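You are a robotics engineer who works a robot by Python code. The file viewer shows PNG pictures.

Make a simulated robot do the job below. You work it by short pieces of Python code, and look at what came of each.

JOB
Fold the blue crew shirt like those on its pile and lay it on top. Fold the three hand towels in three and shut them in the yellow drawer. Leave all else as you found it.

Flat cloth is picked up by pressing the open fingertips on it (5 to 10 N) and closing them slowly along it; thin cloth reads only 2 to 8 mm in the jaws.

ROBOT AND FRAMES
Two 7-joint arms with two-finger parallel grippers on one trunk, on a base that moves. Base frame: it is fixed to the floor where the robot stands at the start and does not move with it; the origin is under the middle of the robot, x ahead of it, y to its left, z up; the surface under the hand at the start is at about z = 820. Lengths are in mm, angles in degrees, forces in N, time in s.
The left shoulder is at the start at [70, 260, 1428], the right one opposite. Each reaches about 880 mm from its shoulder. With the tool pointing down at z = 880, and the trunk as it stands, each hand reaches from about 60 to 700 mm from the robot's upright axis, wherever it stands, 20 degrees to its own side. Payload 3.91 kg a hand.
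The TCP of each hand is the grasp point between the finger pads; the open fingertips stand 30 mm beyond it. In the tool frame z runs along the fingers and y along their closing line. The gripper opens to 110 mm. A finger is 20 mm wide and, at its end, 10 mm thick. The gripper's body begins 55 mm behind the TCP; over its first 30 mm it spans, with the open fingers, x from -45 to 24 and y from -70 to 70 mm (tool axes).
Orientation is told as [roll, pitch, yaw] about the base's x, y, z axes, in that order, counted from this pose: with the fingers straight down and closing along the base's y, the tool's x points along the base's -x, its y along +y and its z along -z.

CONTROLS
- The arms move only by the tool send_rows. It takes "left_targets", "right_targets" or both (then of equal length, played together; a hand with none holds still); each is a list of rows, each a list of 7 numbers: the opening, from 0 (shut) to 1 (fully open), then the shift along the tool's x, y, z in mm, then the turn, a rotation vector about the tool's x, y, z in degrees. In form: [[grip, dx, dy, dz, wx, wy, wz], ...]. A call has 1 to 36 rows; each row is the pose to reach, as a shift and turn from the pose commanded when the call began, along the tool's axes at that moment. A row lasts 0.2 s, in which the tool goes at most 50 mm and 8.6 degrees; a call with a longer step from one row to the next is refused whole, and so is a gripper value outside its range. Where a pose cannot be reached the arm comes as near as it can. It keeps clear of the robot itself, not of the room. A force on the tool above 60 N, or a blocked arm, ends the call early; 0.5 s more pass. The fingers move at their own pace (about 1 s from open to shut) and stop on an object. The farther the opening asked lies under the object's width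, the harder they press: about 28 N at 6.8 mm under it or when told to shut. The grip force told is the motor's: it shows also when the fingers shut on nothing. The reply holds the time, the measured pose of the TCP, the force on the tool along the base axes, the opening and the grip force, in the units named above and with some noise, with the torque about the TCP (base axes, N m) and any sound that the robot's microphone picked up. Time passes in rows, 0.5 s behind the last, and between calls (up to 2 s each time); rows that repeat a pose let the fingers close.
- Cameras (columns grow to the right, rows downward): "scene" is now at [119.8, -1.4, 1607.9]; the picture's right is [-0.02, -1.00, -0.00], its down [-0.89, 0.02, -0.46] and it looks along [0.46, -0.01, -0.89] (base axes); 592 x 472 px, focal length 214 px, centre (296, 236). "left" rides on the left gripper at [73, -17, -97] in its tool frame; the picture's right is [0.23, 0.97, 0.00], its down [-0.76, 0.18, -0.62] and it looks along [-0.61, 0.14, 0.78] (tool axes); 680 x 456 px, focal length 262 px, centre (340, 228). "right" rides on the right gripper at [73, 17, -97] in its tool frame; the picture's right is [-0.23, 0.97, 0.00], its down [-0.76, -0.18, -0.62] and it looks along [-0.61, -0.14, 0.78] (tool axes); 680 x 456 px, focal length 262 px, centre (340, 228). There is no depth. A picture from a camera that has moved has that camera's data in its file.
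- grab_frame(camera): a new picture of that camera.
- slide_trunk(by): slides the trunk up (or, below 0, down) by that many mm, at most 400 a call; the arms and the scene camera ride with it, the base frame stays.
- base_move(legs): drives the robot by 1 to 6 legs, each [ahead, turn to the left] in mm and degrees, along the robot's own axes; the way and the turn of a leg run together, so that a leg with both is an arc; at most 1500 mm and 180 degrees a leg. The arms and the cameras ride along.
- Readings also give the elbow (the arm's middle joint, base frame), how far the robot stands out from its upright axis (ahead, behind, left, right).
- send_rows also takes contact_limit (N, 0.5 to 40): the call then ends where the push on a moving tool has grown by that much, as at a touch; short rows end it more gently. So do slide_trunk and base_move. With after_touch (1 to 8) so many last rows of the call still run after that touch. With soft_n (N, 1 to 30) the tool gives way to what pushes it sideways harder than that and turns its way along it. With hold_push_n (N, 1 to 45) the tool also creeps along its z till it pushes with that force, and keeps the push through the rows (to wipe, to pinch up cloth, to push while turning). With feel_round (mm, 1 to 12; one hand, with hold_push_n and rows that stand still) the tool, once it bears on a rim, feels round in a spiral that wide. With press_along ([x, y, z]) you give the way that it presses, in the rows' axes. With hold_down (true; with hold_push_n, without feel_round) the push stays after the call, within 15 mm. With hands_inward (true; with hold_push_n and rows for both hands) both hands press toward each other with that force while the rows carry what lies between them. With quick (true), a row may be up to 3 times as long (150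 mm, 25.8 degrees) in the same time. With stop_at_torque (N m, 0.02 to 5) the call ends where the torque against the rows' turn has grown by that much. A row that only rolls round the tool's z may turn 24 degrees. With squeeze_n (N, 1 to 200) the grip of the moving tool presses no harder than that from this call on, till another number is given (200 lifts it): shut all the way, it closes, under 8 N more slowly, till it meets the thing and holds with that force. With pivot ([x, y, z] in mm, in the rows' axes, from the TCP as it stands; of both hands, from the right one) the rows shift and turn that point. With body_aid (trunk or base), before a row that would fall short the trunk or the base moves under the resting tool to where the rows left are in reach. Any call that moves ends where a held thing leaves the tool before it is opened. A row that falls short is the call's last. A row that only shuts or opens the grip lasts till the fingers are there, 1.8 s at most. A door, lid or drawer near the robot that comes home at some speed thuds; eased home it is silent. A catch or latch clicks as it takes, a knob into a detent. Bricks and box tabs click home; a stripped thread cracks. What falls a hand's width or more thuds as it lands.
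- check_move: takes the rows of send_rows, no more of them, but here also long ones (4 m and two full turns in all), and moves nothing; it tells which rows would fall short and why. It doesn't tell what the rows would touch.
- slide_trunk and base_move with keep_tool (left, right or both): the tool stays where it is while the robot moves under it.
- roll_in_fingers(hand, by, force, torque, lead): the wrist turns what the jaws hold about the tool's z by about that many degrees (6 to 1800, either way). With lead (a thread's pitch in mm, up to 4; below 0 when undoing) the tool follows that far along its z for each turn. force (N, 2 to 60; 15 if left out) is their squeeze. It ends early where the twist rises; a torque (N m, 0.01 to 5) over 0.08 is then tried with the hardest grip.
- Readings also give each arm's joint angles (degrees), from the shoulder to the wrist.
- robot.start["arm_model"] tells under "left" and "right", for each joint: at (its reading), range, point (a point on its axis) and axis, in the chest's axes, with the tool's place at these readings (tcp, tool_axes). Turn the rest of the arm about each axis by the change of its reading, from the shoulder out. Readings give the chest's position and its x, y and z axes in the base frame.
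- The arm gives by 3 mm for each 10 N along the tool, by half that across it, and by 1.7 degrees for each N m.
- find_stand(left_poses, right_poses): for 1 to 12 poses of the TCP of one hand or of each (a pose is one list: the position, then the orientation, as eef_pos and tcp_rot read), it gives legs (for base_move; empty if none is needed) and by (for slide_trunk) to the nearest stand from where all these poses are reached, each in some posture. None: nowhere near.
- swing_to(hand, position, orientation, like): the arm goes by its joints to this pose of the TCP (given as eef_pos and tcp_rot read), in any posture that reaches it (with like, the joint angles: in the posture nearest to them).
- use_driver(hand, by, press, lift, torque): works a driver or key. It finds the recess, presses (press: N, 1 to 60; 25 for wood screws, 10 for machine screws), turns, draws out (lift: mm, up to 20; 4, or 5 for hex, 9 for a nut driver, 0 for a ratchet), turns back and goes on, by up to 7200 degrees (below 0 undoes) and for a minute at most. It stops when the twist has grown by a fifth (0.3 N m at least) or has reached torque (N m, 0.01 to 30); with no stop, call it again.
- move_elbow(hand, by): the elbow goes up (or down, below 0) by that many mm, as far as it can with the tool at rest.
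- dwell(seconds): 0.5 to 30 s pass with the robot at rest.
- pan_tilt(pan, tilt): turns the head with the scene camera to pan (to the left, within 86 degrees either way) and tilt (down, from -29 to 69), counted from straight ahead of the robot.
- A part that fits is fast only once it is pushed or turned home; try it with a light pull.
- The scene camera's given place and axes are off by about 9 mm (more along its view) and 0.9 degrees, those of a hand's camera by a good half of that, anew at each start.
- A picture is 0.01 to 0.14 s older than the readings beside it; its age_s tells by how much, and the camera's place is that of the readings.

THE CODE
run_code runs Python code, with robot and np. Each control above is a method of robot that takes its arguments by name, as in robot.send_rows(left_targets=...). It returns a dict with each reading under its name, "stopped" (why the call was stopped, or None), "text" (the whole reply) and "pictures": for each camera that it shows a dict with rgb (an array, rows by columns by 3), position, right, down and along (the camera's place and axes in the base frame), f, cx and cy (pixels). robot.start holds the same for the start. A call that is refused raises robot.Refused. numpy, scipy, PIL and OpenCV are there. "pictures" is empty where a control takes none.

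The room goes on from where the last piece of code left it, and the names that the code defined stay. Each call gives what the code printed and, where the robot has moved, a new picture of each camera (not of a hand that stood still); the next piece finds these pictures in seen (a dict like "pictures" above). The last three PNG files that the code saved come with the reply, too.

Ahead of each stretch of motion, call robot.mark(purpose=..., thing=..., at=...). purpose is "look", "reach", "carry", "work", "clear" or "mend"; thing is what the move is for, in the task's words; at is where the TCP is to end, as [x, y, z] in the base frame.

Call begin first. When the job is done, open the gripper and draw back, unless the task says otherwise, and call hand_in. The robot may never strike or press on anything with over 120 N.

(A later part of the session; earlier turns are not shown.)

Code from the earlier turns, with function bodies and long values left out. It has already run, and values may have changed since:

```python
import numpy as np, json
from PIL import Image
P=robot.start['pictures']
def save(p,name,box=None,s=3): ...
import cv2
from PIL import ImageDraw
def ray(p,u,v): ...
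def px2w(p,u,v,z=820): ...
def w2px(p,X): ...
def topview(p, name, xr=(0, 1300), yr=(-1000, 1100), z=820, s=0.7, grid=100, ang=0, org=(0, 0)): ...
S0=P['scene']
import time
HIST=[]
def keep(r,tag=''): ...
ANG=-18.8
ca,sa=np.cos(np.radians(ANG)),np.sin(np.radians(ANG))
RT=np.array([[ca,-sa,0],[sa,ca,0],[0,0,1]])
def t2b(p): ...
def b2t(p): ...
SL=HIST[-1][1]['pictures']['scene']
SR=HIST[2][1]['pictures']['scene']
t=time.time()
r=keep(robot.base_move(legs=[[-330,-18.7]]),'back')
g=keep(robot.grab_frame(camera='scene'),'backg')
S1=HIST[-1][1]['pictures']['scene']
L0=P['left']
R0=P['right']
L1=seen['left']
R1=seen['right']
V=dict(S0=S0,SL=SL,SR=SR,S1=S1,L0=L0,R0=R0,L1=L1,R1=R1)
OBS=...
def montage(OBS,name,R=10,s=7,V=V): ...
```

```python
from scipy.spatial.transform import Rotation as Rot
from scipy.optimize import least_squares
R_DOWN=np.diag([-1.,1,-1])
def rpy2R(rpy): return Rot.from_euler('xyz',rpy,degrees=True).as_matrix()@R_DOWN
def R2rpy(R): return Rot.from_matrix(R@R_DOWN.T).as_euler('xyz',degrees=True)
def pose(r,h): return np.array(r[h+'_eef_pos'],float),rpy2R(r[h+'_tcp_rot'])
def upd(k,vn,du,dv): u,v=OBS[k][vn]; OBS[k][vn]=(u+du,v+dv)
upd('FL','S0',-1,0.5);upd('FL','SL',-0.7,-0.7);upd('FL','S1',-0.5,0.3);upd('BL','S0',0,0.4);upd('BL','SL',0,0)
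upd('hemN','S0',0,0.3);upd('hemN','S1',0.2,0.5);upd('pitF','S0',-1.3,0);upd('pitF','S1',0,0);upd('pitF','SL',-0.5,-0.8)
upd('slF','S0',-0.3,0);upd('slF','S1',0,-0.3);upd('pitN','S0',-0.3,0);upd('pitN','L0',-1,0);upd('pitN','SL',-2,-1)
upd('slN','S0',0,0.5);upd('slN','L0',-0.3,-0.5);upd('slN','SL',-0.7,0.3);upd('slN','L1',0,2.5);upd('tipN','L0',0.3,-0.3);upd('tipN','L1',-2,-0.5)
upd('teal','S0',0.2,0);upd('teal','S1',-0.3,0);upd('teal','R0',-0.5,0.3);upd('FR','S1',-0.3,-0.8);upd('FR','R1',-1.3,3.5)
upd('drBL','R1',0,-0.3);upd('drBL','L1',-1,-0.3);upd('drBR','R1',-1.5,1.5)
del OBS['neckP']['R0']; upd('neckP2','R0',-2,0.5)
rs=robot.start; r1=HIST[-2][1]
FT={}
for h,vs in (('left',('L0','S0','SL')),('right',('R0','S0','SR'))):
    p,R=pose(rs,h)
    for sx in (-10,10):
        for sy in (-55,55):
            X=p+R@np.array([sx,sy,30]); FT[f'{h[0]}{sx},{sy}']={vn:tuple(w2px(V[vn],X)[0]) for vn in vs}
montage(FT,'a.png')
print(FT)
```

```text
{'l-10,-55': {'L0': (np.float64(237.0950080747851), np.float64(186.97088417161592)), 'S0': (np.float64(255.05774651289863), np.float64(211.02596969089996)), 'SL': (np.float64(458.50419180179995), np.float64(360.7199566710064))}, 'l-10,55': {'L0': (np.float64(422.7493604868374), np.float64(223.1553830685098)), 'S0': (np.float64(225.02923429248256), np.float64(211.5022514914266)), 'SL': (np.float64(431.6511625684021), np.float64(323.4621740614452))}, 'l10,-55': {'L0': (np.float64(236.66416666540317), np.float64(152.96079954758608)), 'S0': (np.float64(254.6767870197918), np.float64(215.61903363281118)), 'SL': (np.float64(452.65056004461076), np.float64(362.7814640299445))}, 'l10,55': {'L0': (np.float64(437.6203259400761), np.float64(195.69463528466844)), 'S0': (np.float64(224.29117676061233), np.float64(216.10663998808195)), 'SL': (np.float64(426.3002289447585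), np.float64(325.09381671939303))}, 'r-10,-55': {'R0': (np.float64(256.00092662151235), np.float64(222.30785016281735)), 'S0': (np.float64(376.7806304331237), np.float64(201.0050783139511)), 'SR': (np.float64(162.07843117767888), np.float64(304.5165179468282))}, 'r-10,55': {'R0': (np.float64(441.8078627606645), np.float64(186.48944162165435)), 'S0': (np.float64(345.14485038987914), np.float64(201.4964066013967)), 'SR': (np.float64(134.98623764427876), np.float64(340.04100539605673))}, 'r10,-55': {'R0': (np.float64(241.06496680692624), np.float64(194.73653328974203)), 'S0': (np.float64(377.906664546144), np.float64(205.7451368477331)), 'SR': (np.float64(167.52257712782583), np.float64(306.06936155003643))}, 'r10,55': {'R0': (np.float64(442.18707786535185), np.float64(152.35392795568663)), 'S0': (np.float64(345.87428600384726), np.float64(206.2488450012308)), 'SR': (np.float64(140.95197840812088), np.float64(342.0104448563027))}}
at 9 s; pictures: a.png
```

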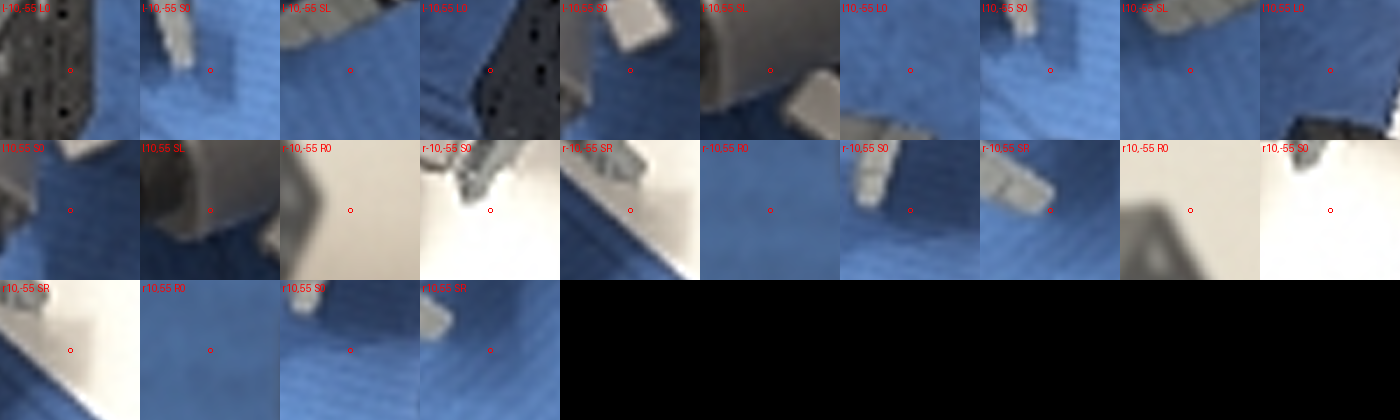

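```python
KN=[]
pl,Rl=pose(rs,'left'); pr,Rr=pose(rs,'right')
for (p,R,loc,vn,uv,sg) in [(pl,Rl,(10,-55,30),'L0',(240.5,163),2),(pl,Rl,(-10,-55,30),'L0',(240.5,194),2),(pl,Rl,(10,55,30),'L0',(432.5,203),2),(pl,Rl,(-10,55,30),'L0',(420.5,228),2),
  (pr,Rr,(10,-55,30),'R0',(237,194.5),2),(pr,Rr,(-10,-55,30),'R0',(252,221.5),2),(pr,Rr,(10,55,30),'R0',(454,149),2),(pr,Rr,(-10,55,30),'R0',(453,181),3),
  (pl,Rl,(10,-55,30),'S0',(249.8,211),.7),(pr,Rr,(10,55,30),'S0',(341,200.8),.7),(pr,Rr,(10,-55,30),'S0',(374.3,199.5),.7),(pl,Rl,(10,-55,30),'SL',(449.5,357.5),1),(pr,Rr,(10,55,30),'SR',(135.5,337.5),1)]:
    KN.append((p+R@np.array(loc),vn,uv,sg))
CAL={'S':np.zeros(6),'L':np.zeros(6),'R':np.zeros(6)}
def corr(p,c):
    A=np.stack([p['right'],p['down'],p['along']],1)
    B=A@Rot.from_rotvec(np.radians(c[3:6])).as_matrix()
    q=dict(p); q['position']=p['position']+A@c[:3]; q['right'],q['down'],q['along']=B[:,0],B[:,1],B[:,2]
    return q
ONTAB=['FL','BL','hemN','pitF','slF','tipF','pitN','slN','FR']
def BA(zt_prior=(820,8)):
    names=list(OBS)
    X0=[px2w(V[list(OBS[k])[0]],*OBS[k][list(OBS[k])[0]]) for k in names]
    def res(x):
        c={'S':x[0:6],'L':x[6:12],'R':x[12:18]}; zt=x[18]; X=x[19:].reshape(-1,3)
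        Vc={vn:corr(V[vn],c[vn[0]]) for vn in V}
        out=[]
        for k,Xi in zip(names,X):
            for vn,uv in OBS[k].items(): out+=list((w2px(Vc[vn],Xi)[0]-uv)/(0.5 if vn[0]=='S' else 1.0))
            if k in ONTAB: out.append((Xi[2]-zt-(0 if k in('FL','BL','FR') else 2))/1.5)
        for Xi,vn,uv,sg in KN: out+=list((w2px(Vc[vn],Xi)[0]-uv)/sg)
        out+=list(c['S']/[5,5,8,.6,.6,.6])+list(c['L']/[3,3,4,.35,.35,.35])+list(c['R']/[3,3,4,.35,.35,.35])+[(zt-zt_prior[0])/zt_prior[1]]
        return np.array(out)
    s=least_squares(res,np.r_[np.zeros(18),820,np.ravel(X0)],loss='soft_l1')
    x=s.x; CAL.update(S=x[:6],L=x[6:12],R=x[12:18])
    print({k:v.round(2) for k,v in CAL.items()},'zt',x[18],'rms',np.sqrt(np.mean(s.fun**2)),np.abs(s.fun).max())
    for k,Xi in zip(names,x[19:].reshape(-1,3)): print(k,b2t(Xi).round(1),{vn:(w2px(corr(V[vn],CAL[vn[0]]),Xi)[0]-uv).round(1).tolist() for vn,uv in OBS[k].items()})
    return x[18]
ZT=BA()
def C(p,k): return corr(p,CAL[k[0].upper()])
topview(C(S1,'S'),'a.png',xr=(200,1250),yr=(-800,1100),s=0.8,ang=ANG,z=ZT)
topview(C(S0,'S'),'b.png',xr=(200,1250),yr=(-800,1100),s=0.8,ang=ANG,z=ZT)
```

```text
{'S': array([ 7.74, 12.48,  1.61, -0.53,  0.57,  0.25]), 'L': array([-0.33, -3.17, -5.66,  0.03,  0.34,  0.19]), 'R': array([-1.05, -0.73,  8.9 , -0.25, -0.19, -0.07])} zt 819.7939052948298 rms 2.3555193801856973 25.71064362164816
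FL [350.3 962.2 819.9] {'S0': [0.1, -0.1], 'SL': [0.2, 0.5], 'S1': [-0.3, 0.2]}
BL [1104.9  969.2  819.8] {'S0': [-0.1, 0.2], 'SL': [0.4, 0.2], 'S1': [-0.4, 0.2]}
hemN [479.3 -90.5 821.7] {'S0': [-0.1, 0.1], 'S1': [0.1, -0.2]}
pitF [972.3 321.4 821.7] {'S0': [0.5, -0.1], 'S1': [-0.3, -0.4], 'SL': [-0.2, 0.1]}
slF [1024.9  304.9  821.8] {'S0': [0.0, -0.1], 'S1': [0.0, 0.1]}
tipF [1104.9  431.8  821.8] {'S0': [0.0, 0.1], 'S1': [-0.0, -0.1]}
pitN [475.9 322.  821.9] {'S0': [0.1, -0.3], 'L0': [0.4, -0.1], 'SL': [-0.0, 0.3]}
slN [431.7 301.9 821.8] {'S0': [0.5, -0.5], 'L0': [0.3, 0.0], 'SL': [-0.2, 0.6], 'L1': [0.7, 0.1]}
tipN [347.4 435.8 822.1] {'L0': [0.1, 0.0], 'L1': [-0.2, 0.0], 'S1': [0.0, -0.0]}
teal [ 884.8 -458.4  821.3] {'S0': [0.1, 0.0], 'S1': [0.3, -0.3], 'SR': [0.0, 0.7], 'R0': [0.1, 0.1]}
FR [ 351.5 -665.8  819.6] {'S1': [-0.1, -0.3], 'R1': [-0.2, -0.2]}
drBL [356.5  -8.3 646.6] {'S1': [0.1, 0.2], 'R1': [0.1, 0.3], 'L1': [0.0, -0.0]}
drBR [ 354.9 -588.2  652.5] {'S1': [0.1, -0.1], 'R1': [0.2, -0.2]}
neckP [ 561.6 -261.5  822.1] {'S0': [0.0, -0.0], 'S1': [-0.0, 0.0]}
neckP2 [ 698.2 -255.3  838.8] {'S0': [-0.0, -0.3], 'R0': [-0.5, 1.1], 'S1': [-0.4, 0.3], 'SR': [3.2, 12.9]}
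at 9 s; pictures: a.png, b.png
```

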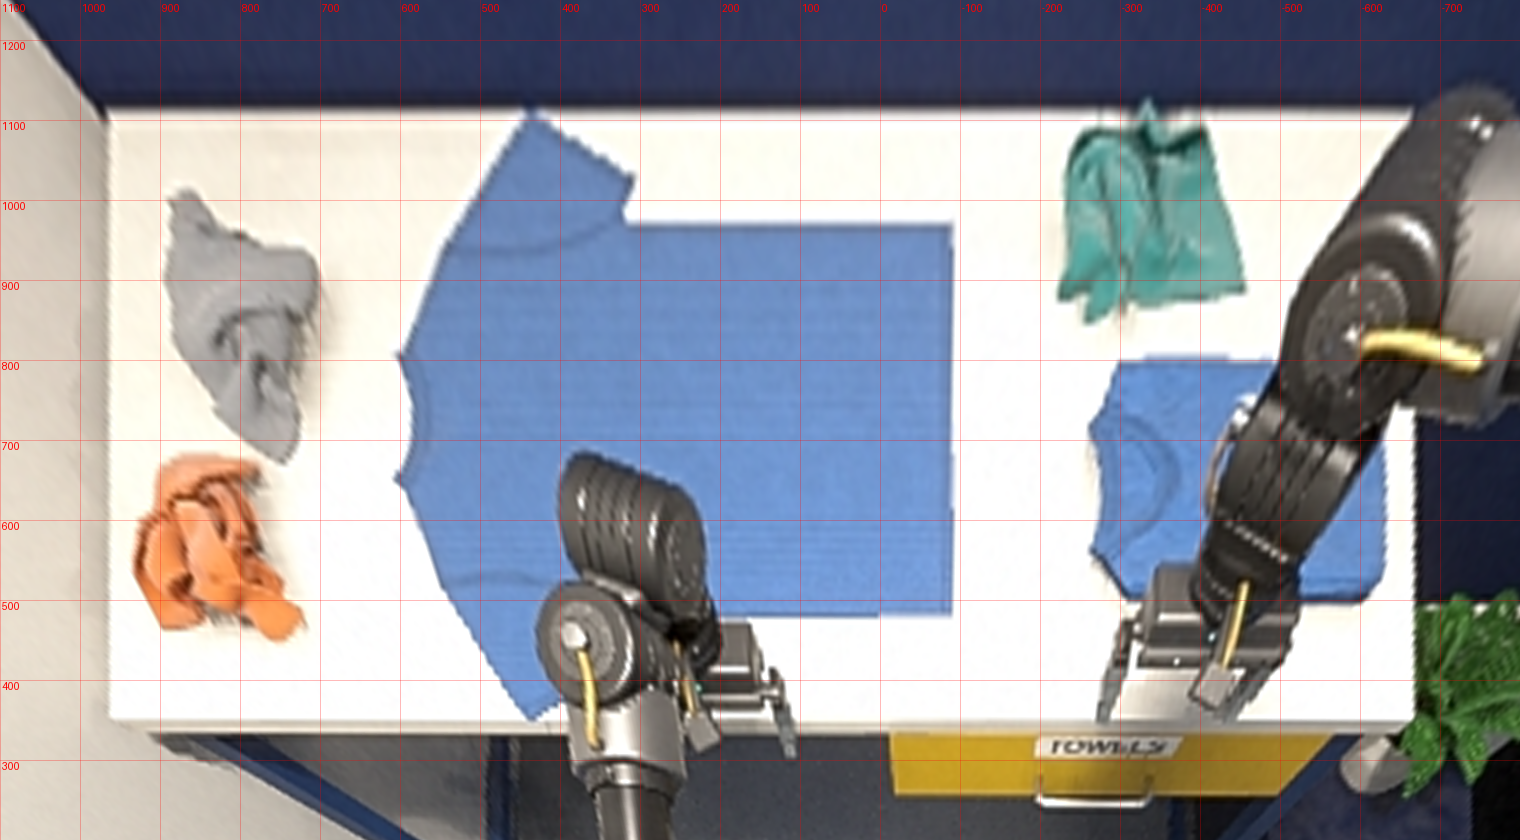

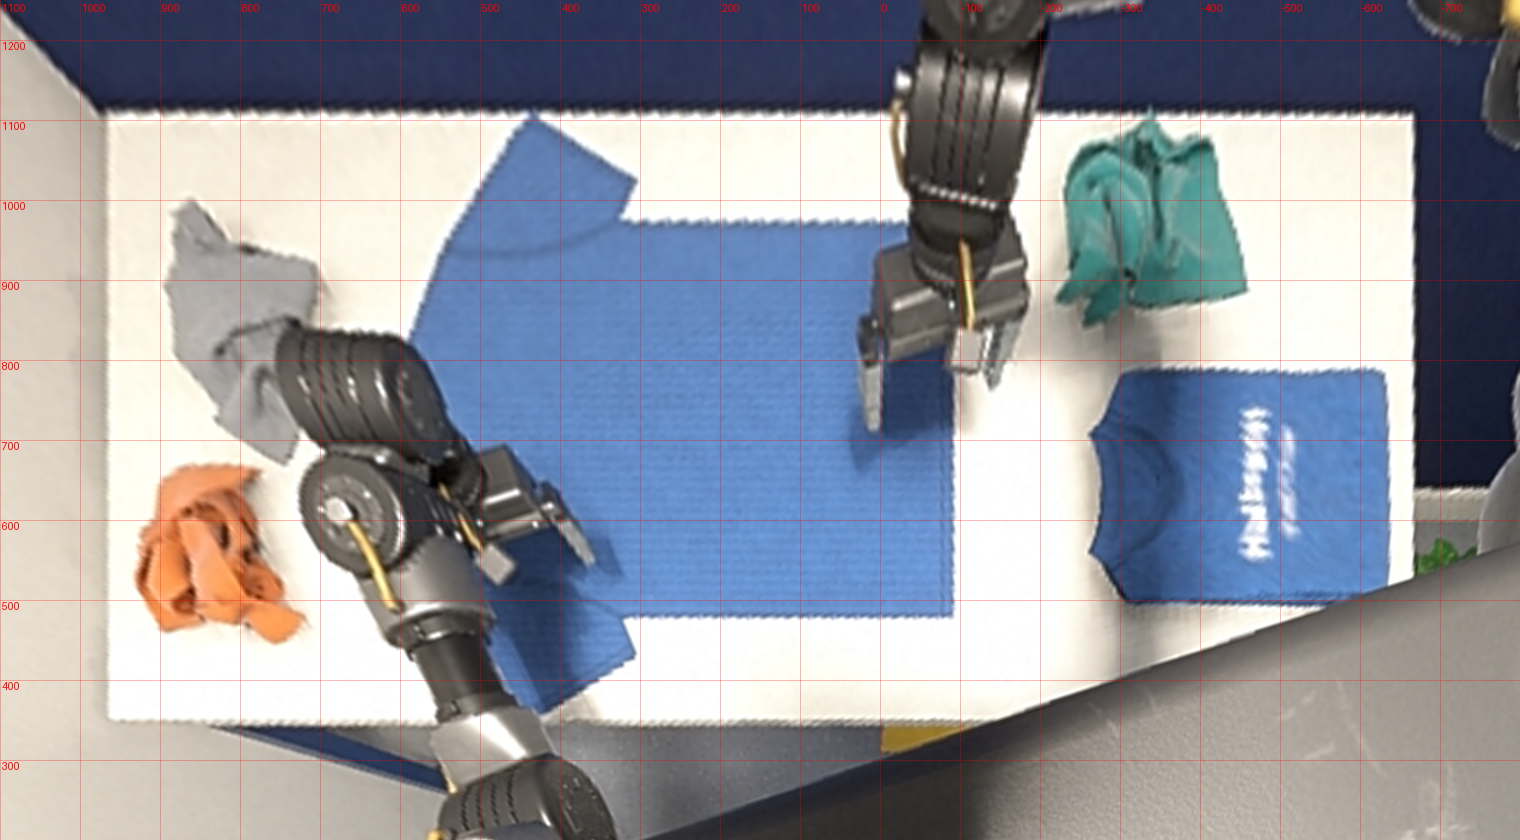

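```python
del OBS['neckP2']['SR']
ZT=BA()
def stack(ims,name,vert=True):
    W=max(i.width for i in ims) if vert else sum(i.width for i in ims); H=sum(i.height for i in ims) if vert else max(i.height for i in ims)
    o=Image.new('RGB',(W,H)); k=0
    for i in ims:
        o.paste(i,(0,k) if vert else (k,0)); k+=i.height if vert else i.width
    o.save(name)
def crop(p,box,s,gamma=1,rot=0):
    a=p['rgb'].astype(float)/255; a=(a**gamma*255).astype(np.uint8)
    im=Image.fromarray(a).crop(box); im=im.resize((int(im.width*s),int(im.height*s)),Image.BICUBIC)
    return im.rotate(rot,expand=True)
stack([crop(R0,(0,0,200,240),3.5,0.55),crop(L1,(0,240,110,380),6,0.55)],'a.png',False)
stack([crop(R1,(200,255,400,325),7,0.6),crop(S1,(320,160,420,220),10)],'b.png')
topview(C(S0,'S'),'c.png',xr=(440,840),yr=(-680,-200),s=2.2,ang=ANG,z=845,grid=20)
```

```text
{'S': array([ 7.64, 10.88,  1.93, -0.63,  0.56,  0.32]), 'L': array([-0.37, -3.13, -5.68,  0.05,  0.35,  0.21]), 'R': array([-1.09, -0.65,  9.  , -0.15, -0.17, -0.  ])} zt 819.5904839701446 rms 0.6701564828022125 2.9743456035914164
FL [351.  962.5 819.8] {'S0': [0.1, -0.1], 'SL': [0.3, 0.4], 'S1': [-0.3, 0.3]}
BL [1103.8  967.3  819.6] {'S0': [-0.1, 0.2], 'SL': [0.5, 0.1], 'S1': [-0.4, 0.2]}
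hemN [479.1 -90.3 821.5] {'S0': [-0.1, 0.1], 'S1': [0.1, -0.2]}
pitF [971.7 320.6 821.5] {'S0': [0.5, -0.1], 'S1': [-0.3, -0.5], 'SL': [-0.2, 0.1]}
slF [1023.8  304.1  821.6] {'S0': [0.0, -0.1], 'S1': [-0.0, 0.1]}
tipF [1103.6  430.7  821.6] {'S0': [0.0, 0.1], 'S1': [-0.1, -0.1]}
pitN [475.8 322.  821.7] {'S0': [0.1, -0.2], 'L0': [0.4, -0.1], 'SL': [0.0, 0.2]}
slN [431.6 301.9 821.7] {'S0': [0.6, -0.4], 'L0': [0.3, 0.0], 'SL': [-0.2, 0.5], 'L1': [0.7, 0.1]}
tipN [347.3 435.7 822.3] {'L0': [0.1, 0.0], 'L1': [-0.1, 0.1], 'S1': [0.0, 0.1]}
teal [ 884.  -458.3  820.6] {'S0': [0.0, 0.0], 'S1': [0.2, -0.4], 'SR': [0.2, 0.8], 'R0': [0.1, 0.2]}
FR [ 350.5 -665.   819.4] {'S1': [-0.2, -0.3], 'R1': [-0.3, -0.2]}
drBL [356.   -8.1 647. ] {'S1': [0.1, 0.2], 'R1': [0.1, 0.3], 'L1': [0.0, -0.1]}
drBR [ 354.2 -587.9  651.7] {'S1': [0.1, -0.1], 'R1': [0.1, -0.2]}
neckP [ 561.7 -261.6  821. ] {'S0': [0.0, -0.0], 'S1': [-0.0, 0.0]}
neckP2 [ 697.9 -256.2  836.2] {'S0': [-0.0, -0.0], 'R0': [-0.3, 0.3], 'S1': [-0.3, 0.6]}
at 9 s; pictures: a.png, b.png, c.png
```

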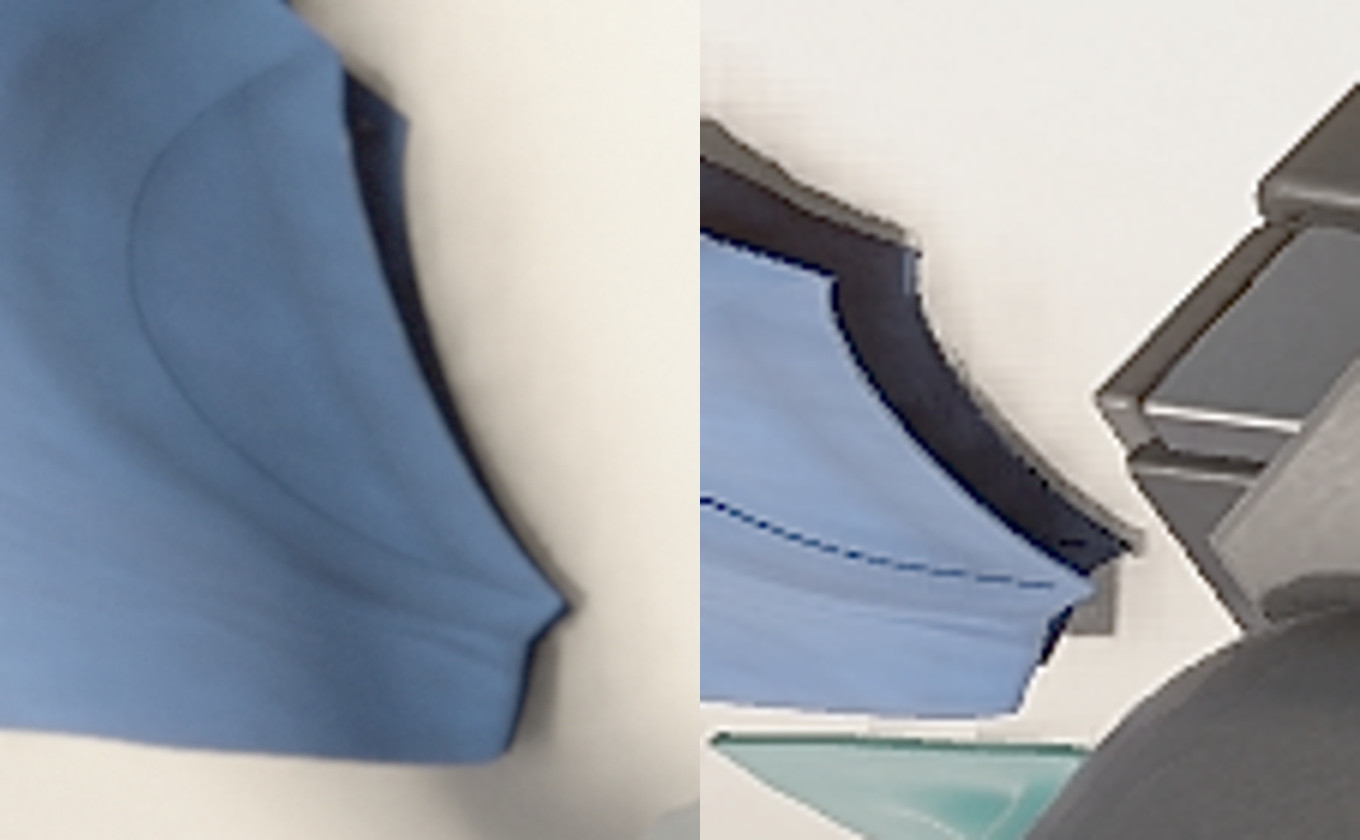

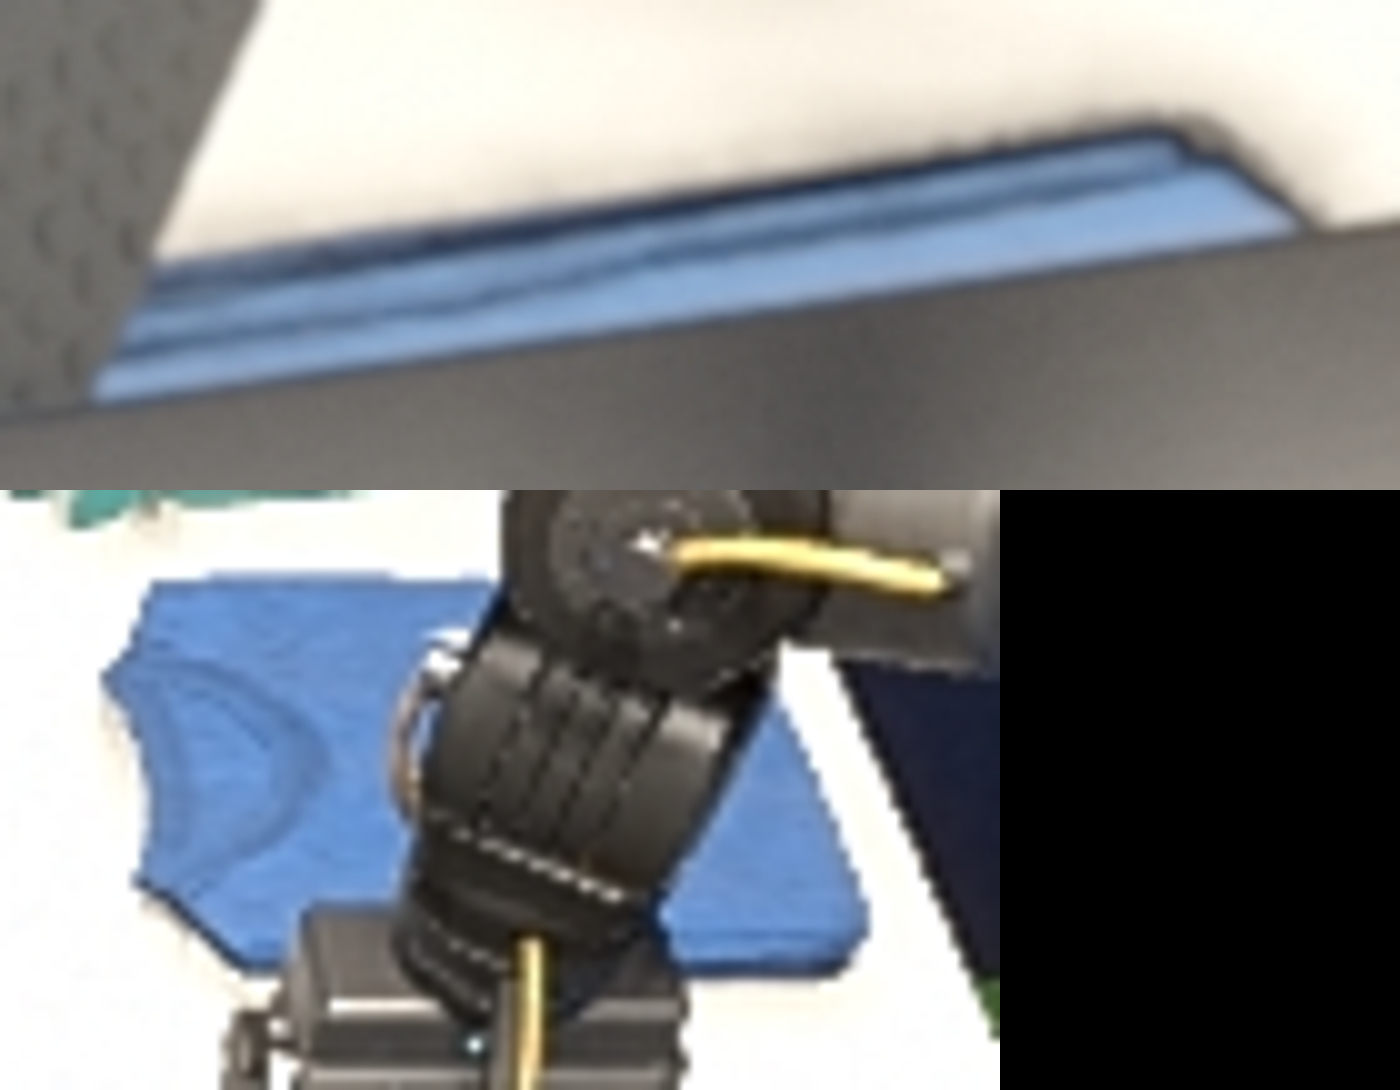

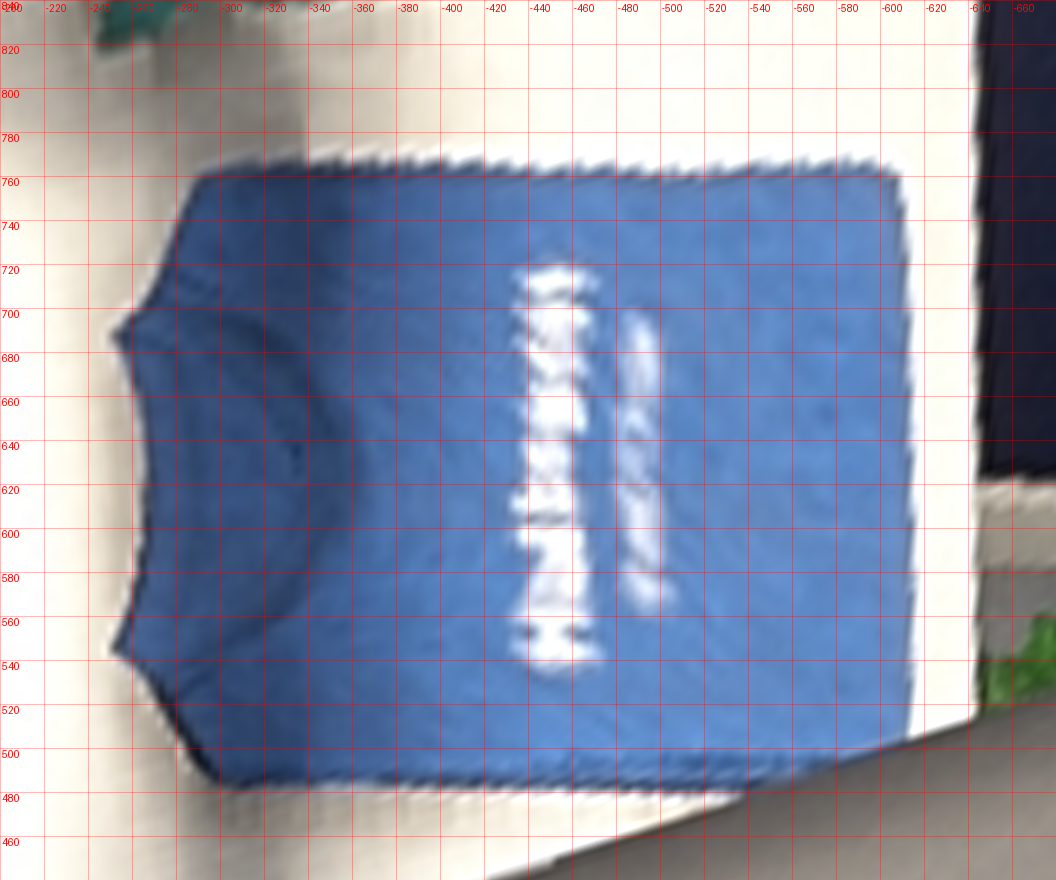

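```python
AM=robot.start['arm_model']
def fk(h,q):
    m=AM[h]; R=np.eye(3); t=np.zeros(3); pts=[]
    for i in range(7):
        a=np.array(m['axis'][i]); a/=np.linalg.norm(a); p=np.array(m['point'][i])
        pts.append(R@p+t)
        Ri=Rot.from_rotvec(a*np.radians(q[i]-m['at'][i])).as_matrix()
        t=t+R@(p-Ri@p); R=R@Ri
    return R@np.array(m['tcp'])+t, R@np.array(m['tool_axes']).T, np.array(pts)
def ori(yaw=0,tilt=0,tdir=0):
    # table frame; fingers lean by tilt toward direction tdir (0=+u, 90=+v)
    ax=np.array([np.sin(np.radians(tdir)),-np.cos(np.radians(tdir)),0])
    return Rot.from_rotvec(ax*np.radians(tilt)).as_matrix()@Rot.from_euler('z',yaw,degrees=True).as_matrix()@R_DOWN
def ik(h,p,R,q0,stand,w=0.02,elb=None):
    # stand=(u,v,heading,chest z) in the table frame
    Rc=Rot.from_euler('z',stand[2],degrees=True).as_matrix(); c=np.array([stand[0],stand[1],stand[3]])
    pc=Rc.T@(np.array(p,float)-c); Rl=Rc.T@R
    rg=np.array(AM[h]['range'])
    def f(q):
        a,b,pts=fk(h,q)
        return np.r_[a-pc,np.degrees(Rot.from_matrix(b@Rl.T).as_rotvec())*3,w*(q-q0),0 if elb is None else 0.02*(pts[3][2]-elb)]
    s=least_squares(f,np.clip(q0,rg[:,0]+2.1,rg[:,1]-2.1),bounds=(rg[:,0]+2,rg[:,1]-2))
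    pts=fk(h,s.x)[2]
    return s.x,np.linalg.norm(s.fun[:6]),(Rc@pts.T).T+c
LAST=r1
def tp(h,r=None):
    r=r or LAST; p,R=pose(r,h); return RT.T@p,RT.T@R
def stand(r=None):
    r=r or LAST; x,y,hd=r['robot x, y, heading']; c=b2t(r['chest position']); return np.array([c[0],c[1],hd-ANG,c[2]])
def st(r=None):
    r=r or LAST
    print('t',r['time'],'stopped',r['stopped'],'stand',stand(r).round(1))
    for h in('left','right'):
        p,R=tp(h,r); print(' ',h,p.round(1),R2rpy(R).round(1),'F',b2t(r[h+'_ft_force']).round(1),'gap',r[h+'_finger_gap'],'gf',r[h+'_grip_force'],'elb',b2t(r[h+'_elbow']).round(),'q',np.round(r[h+'_joint angles']).tolist())
    ex=[l for l in r['text'].split('\n') if not l.startswith(('time','left_','right_','trunk travel','robot x','stands out','chest','head pan'))]
    if ex: print('  ',' | '.join(ex))
def do(fn,tag='',quiet=False,**kw):
    global LAST
    r=getattr(robot,fn)(**kw); LAST=r; HIST.append((tag or fn,r))
    if not quiet: st(r)
    return r
def mark(purpose,thing,at): robot.mark(purpose=purpose,thing=thing,at=[float(x) for x in t2b(at).round()])
st()
qR=np.array([83.9,27.2,-106.3,84.1,-70.5,-3.5,147.]); qL=np.array([25.2,-6.8,3,83.7,-22,-110,21.])
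qLm=np.array([83.9,27.2,-106.3,84.1,-70.5,-3.5,-33.])
for zc in (1428,1300,1200):
  for h,pp,yaw,q0 in [('left',(385,425,850),-90,qL),('left',(790,425,860),-90,qL),('left',(843,425,850),-90,qL),('right',(500,-70,850),90,qR),('right',(500,-70,850),-90,qR),('right',(745,-70,850),90,qR)]:
    q,e,pts=ik(h,pp,ori(yaw),q0,(150,255,0,zc)); print(zc,h,pp,yaw,q.round(),round(e,1),pts[3].round())
```

```text
t 9.3 stopped None stand [-3.2720e+02 -5.4800e+01 -1.0000e-01  1.4282e+03]
  left [228.2 140.8 982.8] [ 0.  0. -0.] F [ 0.6  0.  -0.6] gap 110.0 gf 0.1 elb [ -70.  162. 1101.] q [25.0, -7.0, 3.0, 84.0, -22.0, -110.0, 21.0]
  right [ 226.2 -289.9 1034.7] [ 0.   0.1 -0. ] F [ 0.   0.  -0.1] gap 110.0 gf 0.1 elb [  89. -462. 1382.] q [84.0, 27.0, -106.0, 84.0, -70.0, -4.0, 147.0]
1428 left (385, 425, 850) -90 [-20.  -1.  -3. 111. -60. -93. -27.] 0.0 [ 117.  506. 1063.]
1428 left (790, 425, 860) -90 [ 50.  -6. -10.  14.  -9. -64. -72.] 0.3 [ 529.  474. 1212.]
1428 left (843, 425, 850) -90 [ 52.  -7.  -5.  10.  -0. -55. -82.] 36.5 [ 535.  470. 1222.]
1428 right (500, -70, 850) 90 [  69.   39. -135.  101.  -34.  -25.   55.] 0.0 [ 499. -226. 1297.]
1428 right (500, -70, 850) -90 [ -3.  18.   4.  95. -82. -73. 170.] 20.3 [ 235. -122. 1067.]
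1428 right (745, -70, 850) 90 [  71.   14. -145.   42.  -31.   23.   51.] 0.0 [ 562.  -78. 1281.]
1300 left (385, 425, 850) -90 [ -25.  -21.    7.  137.  -42. -113.  -66.] 3.3 [ 98. 383. 966.]
1300 left (790, 425, 860) -90 [ 45.  -4.   3.  48. -53. -96. -37.] 0.0 [ 510.  491. 1057.]
1300 left (843, 425, 850) -90 [ 58.  -4.  -7.  23. -24. -79. -59.] 0.1 [ 555.  486. 1124.]
1300 right (500, -70, 850) 90 [  77.   50. -118.  122.  -60.  -26.   67.] 0.0 [ 473. -278. 1226.]
1300 right (500, -70, 850) -90 [-13.  17.  12. 123. -82. -72. 170.] 84.8 [ 171. -122.  942.]
1300 right (745, -70, 850) 90 [  89.   24. -137.   69.  -44.   14.   52.] 0.0 [ 574. -139. 1269.]
1200 left (385, 425, 850) -90 [ -24.  -21.    3.  142.  -37. -113.  -69.] 72.7 [104. 381. 864.]
1200 left (790, 425, 860) -90 [  43.   -6.   -6.   71.   -1. -113.  -81.] 7.3 [498. 471. 946.]
1200 left (843, 425, 850) -90 [  58.   -5.    6.   39.  -46. -100.  -43.] 0.0 [ 556.  485. 1027.]
1200 right (500, -70, 850) 90 [  88.   54. -110.  135.  -75.  -16.   80.] 0.0 [ 467. -292. 1179.]
1200 right (500, -70, 850) -90 [  30.   54.  -82.  142.   82. -113.   92.] 47.1 [ 349. -292.  988.]
1200 right (745, -70, 850) 90 [  98.   30. -129.   78.  -57.   14.   50.] 0.0 [ 560. -170. 1230.]
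at 9 s; pictures: none, as the robot has not moved
```

```python
np.set_printoptions(suppress=True,linewidth=160)
qLo=np.array([77,50,118,122,60,-26,-67.])
for zc in (1428,1300):
  for h,pp,yaw,q0 in [('left',(385,425,990),-90,qLo),('left',(385,425,850),-90,qLo),('left',(590,425,1070),-90,qLo),('left',(790,425,860),-90,qLo),('left',(843,425,850),-90,qLo),('right',(500,-70,990),90,qR)]:
    q,e,pts=ik(h,pp,ori(yaw),q0,(120,255,0,zc)); print(zc,h,pp,yaw,q.round(),round(e,1),pts[3].round())
```

```text
1428 left (385, 425, 990) -90 [ 79. -21. 145. 142.  78. -51.  52.] 54.3 [ 537.  396. 1332.]
1428 left (385, 425, 850) -90 [ 66. -21. 145. 109.  54. -40.  88.] 62.5 [ 508.  396. 1258.]
1428 left (590, 425, 1070) -90 [106. -21. 145. 104.  56.   5. 104.] 59.6 [ 543.  396. 1501.]
1428 left (790, 425, 860) -90 [ 63.  -8. 145.  13.  31.  37. 136.] 25.9 [ 515.  479. 1236.]
1428 left (843, 425, 850) -90 [ 63.  -8. 145.  12.  24.  32. 133.] 61.4 [ 513.  479. 1233.]
1428 right (500, -70, 990) 90 [  80.   49. -118.  118.  -61.  -22.   65.] 0.0 [ 453. -272. 1368.]
1300 left (385, 425, 990) -90 [108. -21. 145. 142.  59.  -9.  73.] 78.1 [ 540.  396. 1384.]
1300 left (385, 425, 850) -90 [ 77. -21. 145. 141.  79. -53.  52.] 55.6 [ 534.  396. 1192.]
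1300 left (590, 425, 1070) -90 [124. -21. 145. 112.  60.  17. 103.] 62.4 [ 502.  396. 1481.]
1300 left (790, 425, 860) -90 [ 83. -13. 145.  36.  43.  37. 137.] 0.1 [ 556.  445. 1229.]
1300 left (843, 425, 850) -90 [ 76.  -8. 145.  16.  41.  42. 141.] 25.8 [ 549.  479. 1181.]
1300 right (500, -70, 990) 90 [  94.   53. -107.  133.  -78.   -8.   78.] 0.0 [ 441. -290. 1309.]
at 9 s; pictures: none, as the robot has not moved
```

```python
rng=np.random.default_rng(0)
rg=np.array(AM['left']['range'])
for i in range(14):
    q0=rng.uniform(rg[:,0],rg[:,1])
    q,e,pts=ik('left',(500,580,850),ori(-90),q0,(150,255,0,1300),w=0.002,elb=1226)
    if e<1: print(q.round(),pts[3].round())
```

```text
[  92.   40. -145.  122.  -40.  -24.   70.] [ 520.  747. 1285.]
[  92.   40. -145.  122.  -40.  -24.   70.] [ 520.  747. 1285.]
[  92.   40. -145.  122.  -40.  -24.   70.] [ 520.  747. 1285.]
[ 92. -14. 145. 122.  39. -24.  84.] [ 592.  441. 1287.]
at 9 s; pictures: none, as the robot has not moved
```

```python
qO=np.array([80,45,-118,110,-58,-20,65.])
for zc in (1428,1320):
  for h,pp,yaw,q0 in [('left',(385,425,990),-90,qO),('left',(385,425,850),-90,qO),('left',(590,425,1070),-90,qO),('left',(790,425,860),-90,qO),('left',(843,425,850),-90,qO),('right',(500,-70,990),90,qO)]:
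    q,e,pts=ik(h,pp,ori(yaw),q0,(120,255,0,zc)); print(zc,h,pp,yaw,q.round(),round(e,1),pts[3].round())
```

```text
1428 left (385, 425, 990) -90 [  76.   15. -125.  135.  -71.  -36.  118.] 0.0 [ 547.  587. 1321.]
1428 left (385, 425, 850) -90 [  56.   22. -121.  109.  -56.  -44.   82.] 0.0 [ 479.  632. 1212.]
1428 left (590, 425, 1070) -90 [  90.   24. -111.  108.  -70.   -6.   83.] 0.0 [ 548.  640. 1419.]
1428 left (790, 425, 860) -90 [  64.   -6. -145.   14.  -36.   32.   54.] 28.5 [ 515.  456. 1241.]
1428 left (843, 425, 850) -90 [  63.   -5. -145.   13.  -28.   28.   56.] 63.4 [ 513.  463. 1237.]
1428 right (500, -70, 990) 90 [  81.   48. -119.  118.  -60.  -22.   66.] 0.0 [ 455. -270. 1371.]
1320 left (385, 425, 990) -90 [ 110.   -2. -145.  142.  -34.  -17.  120.] 25.5 [ 553.  487. 1428.]
1320 left (385, 425, 850) -90 [  71.   17. -124.  129.  -70.  -39.  111.] 0.0 [ 532.  602. 1182.]
1320 left (590, 425, 1070) -90 [ 103.   25. -107.  114.  -75.    6.   88.] 0.0 [ 538.  648. 1393.]
1320 left (790, 425, 860) -90 [  77.   -6. -145.   23.  -48.   39.   52.] 0.3 [ 548.  456. 1211.]
1320 left (843, 425, 850) -90 [  74.   -6. -145.   16.  -41.   37.   52.] 31.6 [ 542.  456. 1193.]
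1320 right (500, -70, 990) 90 [  97.   51. -117.  131.  -71.  -11.   77.] 0.0 [ 448. -283. 1337.]
at 9 s; pictures: none, as the robot has not moved
```

```python
from scipy.interpolate import PchipInterpolator, CubicSpline
from scipy.spatial.transform import Slerp
GR={'left':1.0,'right':1.0}
def rows_from(h,poses,start=None):
    p0,R0=start if start is not None else tp(h)
    out=[]
    for p,R,g in poses:
        out.append([float(np.clip(g,0,1))]+[float(x) for x in R0.T@(np.asarray(p,float)-p0)]+[float(x) for x in np.degrees(Rot.from_matrix(R0.T@R).as_rotvec())])
    return out
def dense(h,wps,start=None,M=400):
    # wps: list of (p,R or None,g or None); smooth curve through them, parameter 0..len(wps)
    p0,R0=start if start is not None else tp(h)
    Ps=[p0];Rs=[R0];Gs=[GR[h]]
    for w in wps:
        Ps.append(np.array(w[0],float) if w[0] is not None else Ps[-1]); Rs.append(w[1] if len(w)>1 and w[1] is not None else Rs[-1]); Gs.append(w[2] if len(w)>2 and w[2] is not None else Gs[-1])
    k=np.arange(len(Ps)); t=np.linspace(0,k[-1],M)
    return PchipInterpolator(k,np.array(Ps))(t),Slerp(k,Rot.from_matrix(np.array(Rs)))(t),np.interp(t,k,Gs)
def plan(left=None,right=None,v=40,w=7.5,ease=True,nmin=1,starts={}):
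    D={h:dense(h,wp,starts.get(h)) for h,wp in (('left',left),('right',right)) if wp}
    c=0
    for Pp,Rr,G in D.values():
        c=np.maximum(c,np.maximum(np.linalg.norm(np.diff(Pp,axis=0),axis=1)/v,np.degrees((Rr[:-1].inv()*Rr[1:]).magnitude())/w))
    s=np.r_[0,np.cumsum(c+1e-6)]; T=s[-1]
    if ease and T>2.5:
        n=max(int(np.ceil(T+1.2)),nmin); wts=np.ones(n); wts[0]=0.5; wts[-1]=0.4
    else:
        n=max(int(np.ceil(T)),nmin); wts=np.ones(n)
    ss=np.cumsum(wts)/wts.sum()*T
    idx=np.interp(ss,s,np.arange(len(s)))
    out={}
    for h,(Pp,Rr,G) in D.items():
        ii=np.arange(len(s)); Rs=Slerp(ii,Rr)(np.clip(idx,0,len(s)-1)).as_matrix()
        out[h]=[(np.array([np.interp(i,ii,Pp[:,a]) for a in range(3)]),Rs[j],np.interp(i,ii,G)) for j,i in enumerate(idx)]
    return out
def check(pl):
    n=len(next(iter(pl.values()))); sel=list(range(n)) if n<=36 else [int(round(x)) for x in np.linspace(0,n-1,36)]
    r=robot.check_move(**{h+'_targets':rows_from(h,[ps[i] for i in sel]) for h,ps in pl.items()})
    print('check n=%d:'%n,r['text'][:700]); return r
def run(pl,tag='',quiet=False,**kw):
    n=len(next(iter(pl.values()))); i=0
    while i<n:
        m=min(36,n-i)
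        r=do('send_rows',tag,quiet=quiet,**{h+'_targets':rows_from(h,ps[i:i+m]) for h,ps in pl.items()},**kw)
        for h,ps in pl.items(): GR[h]=ps[i+m-1][2]
        i+=m
        if r['stopped']: break
    return r
def go(left=None,right=None,v=40,w=7.5,nmin=1,ease=True,quiet=False,**kw):
    return run(plan(left,right,v,w,ease,nmin),quiet=quiet,**kw)
def swing(h,p,R,like=None):
    kw={} if like is None else dict(like=[float(x) for x in like])
    return do('swing_to',hand=h,position=[float(x) for x in t2b(p)],orientation=[float(x) for x in R2rpy(RT@R)],**kw)
s=stand()
pL=(s[0]+330,s[1]+170,1030); pR=(s[0]+380,s[1]-325,1030)
q,e,pts=ik('left',pL,ori(-90),qO,s); print(q.round(),e,pts[3])
mark('reach','blue crew shirt',pL)
swing('left',pL,ori(-90),q)
mark('reach','blue crew shirt',pR)
pl=plan(left=[(pL,ori(-90),0.4)],right=[(pR,ori(90),0.4)]); check(pl); run(pl)
```

```text
[  84.   20. -118.  131.  -70.  -24.  108.] 0.017879464662817687 [ 103.96913525  311.27095977 1377.182594  ]
t 13.3 stopped None stand [-327.8  -55.1   -0.1 1427.3]
  left [   2.9  115.6 1030.4] [  0.1   0.  -89.9] F [ 0.   0.  -0.4] gap 110.0 gf 0.2 elb [ 101.  315. 1372.] q [83.0, 21.0, -117.0, 131.0, -71.0, -24.0, 108.0]
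  right [ 225.7 -290.1 1035.3] [ 0.   0.1 -0. ] F [ 0.2 -0.2 -0.1] gap 110.0 gf 0.0 elb [  89. -462. 1382.] q [84.0, 27.0, -106.0, 84.0, -71.0, -4.0, 147.0]
check n=14: every row is in reach
t 16.7 stopped None stand [-327.8  -55.1   -0.1 1427.4]
  left [   3.3  114.6 1029.3] [ -0.1   0.  -90. ] F [-0.2  0.5 -0.4] gap 43.0 gf 0.1 elb [ 101.  315. 1370.] q [83.0, 21.0, -117.0, 131.0, -71.0, -24.0, 108.0]
  right [  52.6 -379.9 1029.7] [-0.2 -0.1 89.9] F [ 0.1 -0.1  0.1] gap 43.0 gf 0.1 elb [   5. -587. 1398.] q [87.0, 50.0, -119.0, 124.0, -64.0, -18.0, 70.0]
   left joints allow a turn about the tool's z of: [280.0, -60.0] | right joints allow a turn about the tool's z of: [100.0, -240.0]
at 17 s; pictures: scene, right, left
```

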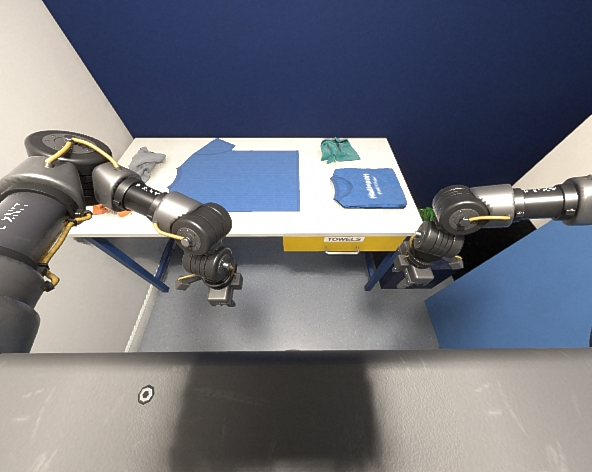

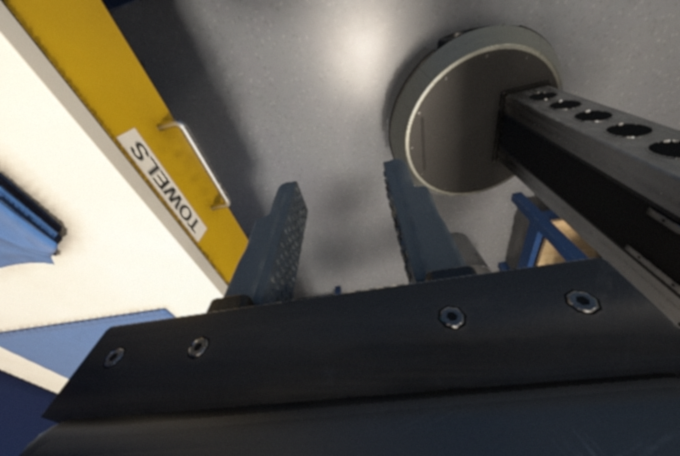

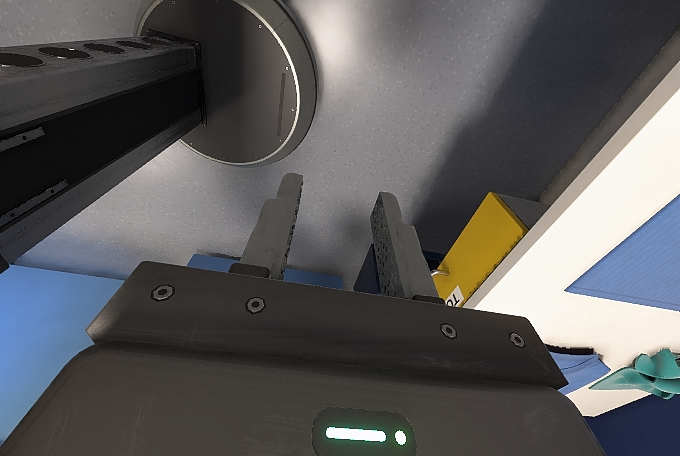

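```python
def T(p,k):  # corrected camera, in table frame
    q=C(p,k)
    for a in('position','right','down','along'): q[a]=RT.T@q[a]
    return q
def tri(obs):
    A=np.zeros((3,3));b=np.zeros(3)
    for p,(u,v) in obs:
        d=ray(p,u,v); d/=np.linalg.norm(d); M=np.eye(3)-np.outer(d,d); A+=M; b+=M@p['position']
    X=np.linalg.solve(A,b); return X
Lc,Rc_=T(seen['left'],'L'),T(seen['right'],'R')
print('col foot',tri([(Lc,(200,42)),(Rc_,(497,160))])-[*stand()[:2],0],tri([(Lc,(206,124)),(Rc_,(501,91))])-[*stand()[:2],0])
S2=seen['scene']; L2=seen['left']; R2=seen['right']
def scurve(u,v):
    s=stand(); a=np.radians(s[2]); d=np.array([u-s[0],v-s[1]]); du=d@[np.cos(a),np.sin(a)]; dv=d@[-np.sin(a),np.cos(a)]
    th=2*np.arctan(dv/du); L=du/(2*np.sin(th))*th if abs(th)>1e-3 else du/2
    return [[float(L),float(np.degrees(th))],[float(L),float(-np.degrees(th)-s[2])]]
legs=scurve(105,255); print(legs)
mark('reach','blue crew shirt',(435,425,1030))
do('base_move',legs=legs)
do('slide_trunk',by=-90)
do('pan_tilt',pan=0,tilt=62,quiet=True)
```

```text
col foot [-62.48627506 112.02936889 246.80715912] [ -57.66883443 -114.50326211  240.10657356]
[[284.28417169834574, 71.43655575441183], [284.28417169834574, -71.33655575441183]]
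t 23.9 stopped None stand [ 102.1  259.1    0.4 1427.4]
  left [ 432.3  430.  1029.4] [ -0.2   0.  -89.8] F [-0.1  0.4  0.2] gap 43.0 gf 0.1 elb [ 529.  631. 1370.] q [83.0, 21.0, -116.0, 131.0, -71.0, -24.0, 108.0]
  right [ 483.3  -64.6 1029.2] [ 0.  -0.1 90.2] F [-0.  -0.2  0. ] gap 43.0 gf 0.0 elb [ 437. -271. 1398.] q [87.0, 50.0, -118.0, 124.0, -64.0, -18.0, 70.0]
t 25.6 stopped None stand [ 101.2  259.8    0.4 1334.6]
  left [432.  430.6 939.9] [ -0.1  -0.1 -89.9] F [0.5 0.1 0. ] gap 43.0 gf 0.1 elb [ 530.  631. 1280.] q [84.0, 21.0, -116.0, 132.0, -72.0, -23.0, 108.0]
  right [482.9 -64.3 940. ] [-0.1 -0.1 90.2] F [-0.1 -0.3 -0.2] gap 43.0 gf 0.0 elb [ 437. -271. 1308.] q [88.0, 50.0, -119.0, 124.0, -64.0, -18.0, 70.0]
at 27 s; pictures: scene, right, left
```

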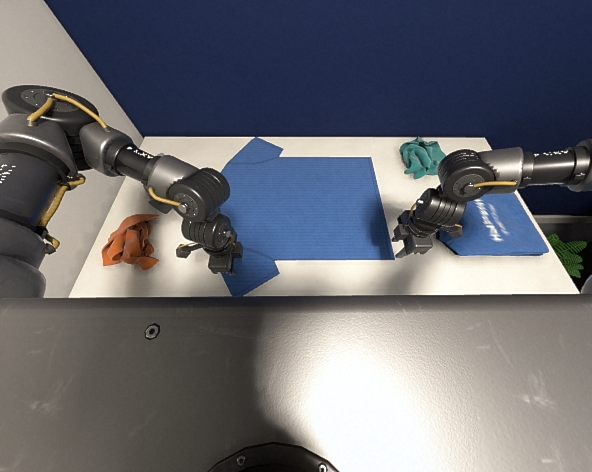

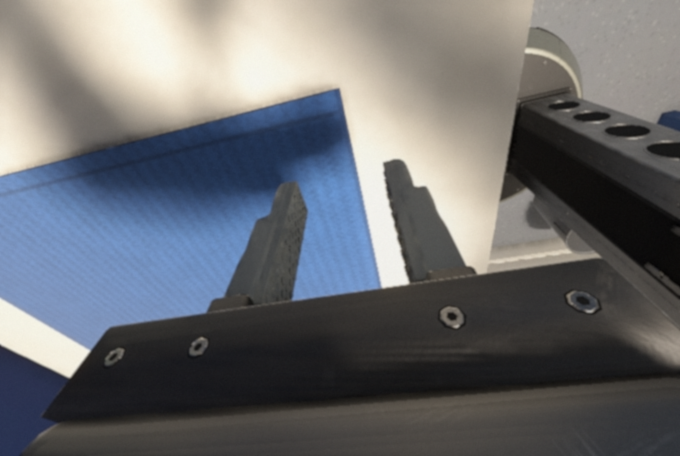

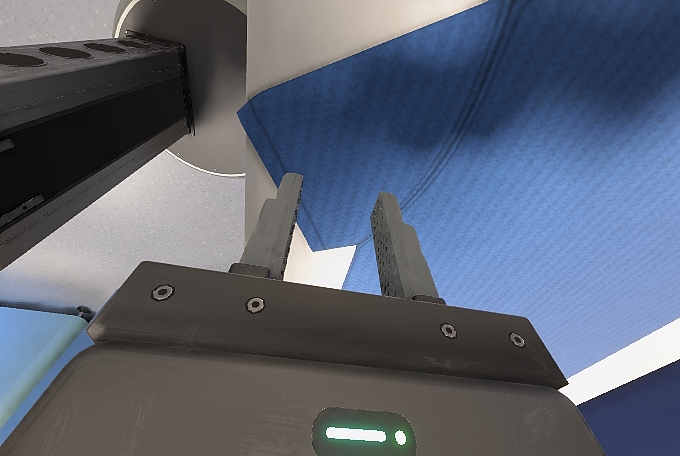

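```python
def tv(p,k,name,xr,yr,z=822,s=2,grid=50):
    return topview(C(p,k),name,xr=xr,yr=yr,z=z,s=s,grid=grid,ang=ANG)
def at(p,k,u,v,z=822): return px2w(T(p,k),u,v,z)
print('hem',at(seen['right'],'R',339.5,88).round(1),'tip',at(seen['left'],'L',237,113).round(1),'sl',at(seen['left'],'L',312,251).round(1),'pit',at(seen['left'],'L',356,245).round(1))
print('edge',at(seen['left'],'L',246,20,820).round(1),at(seen['left'],'L',245,230,820).round(1),at(seen['right'],'R',532,5,820).round(1),at(seen['right'],'R',488,265,820).round(1))
S3=seen['scene']
tv(S3,'S','a.png',(300,1150),(-700,1000),s=0.85,grid=100);
```

```text
hem [478.4 -95.5 822. ] tip [348.7 435.8 822. ] sl [430.6 302.2 822. ] pit [476.9 322.5 822. ]
edge [354.3 495.7 820. ] [355.6 314.6 820. ] [ 354.5 -112.9  820. ] [353.3 121.  820. ]
at 27 s; pictures: a.png
```

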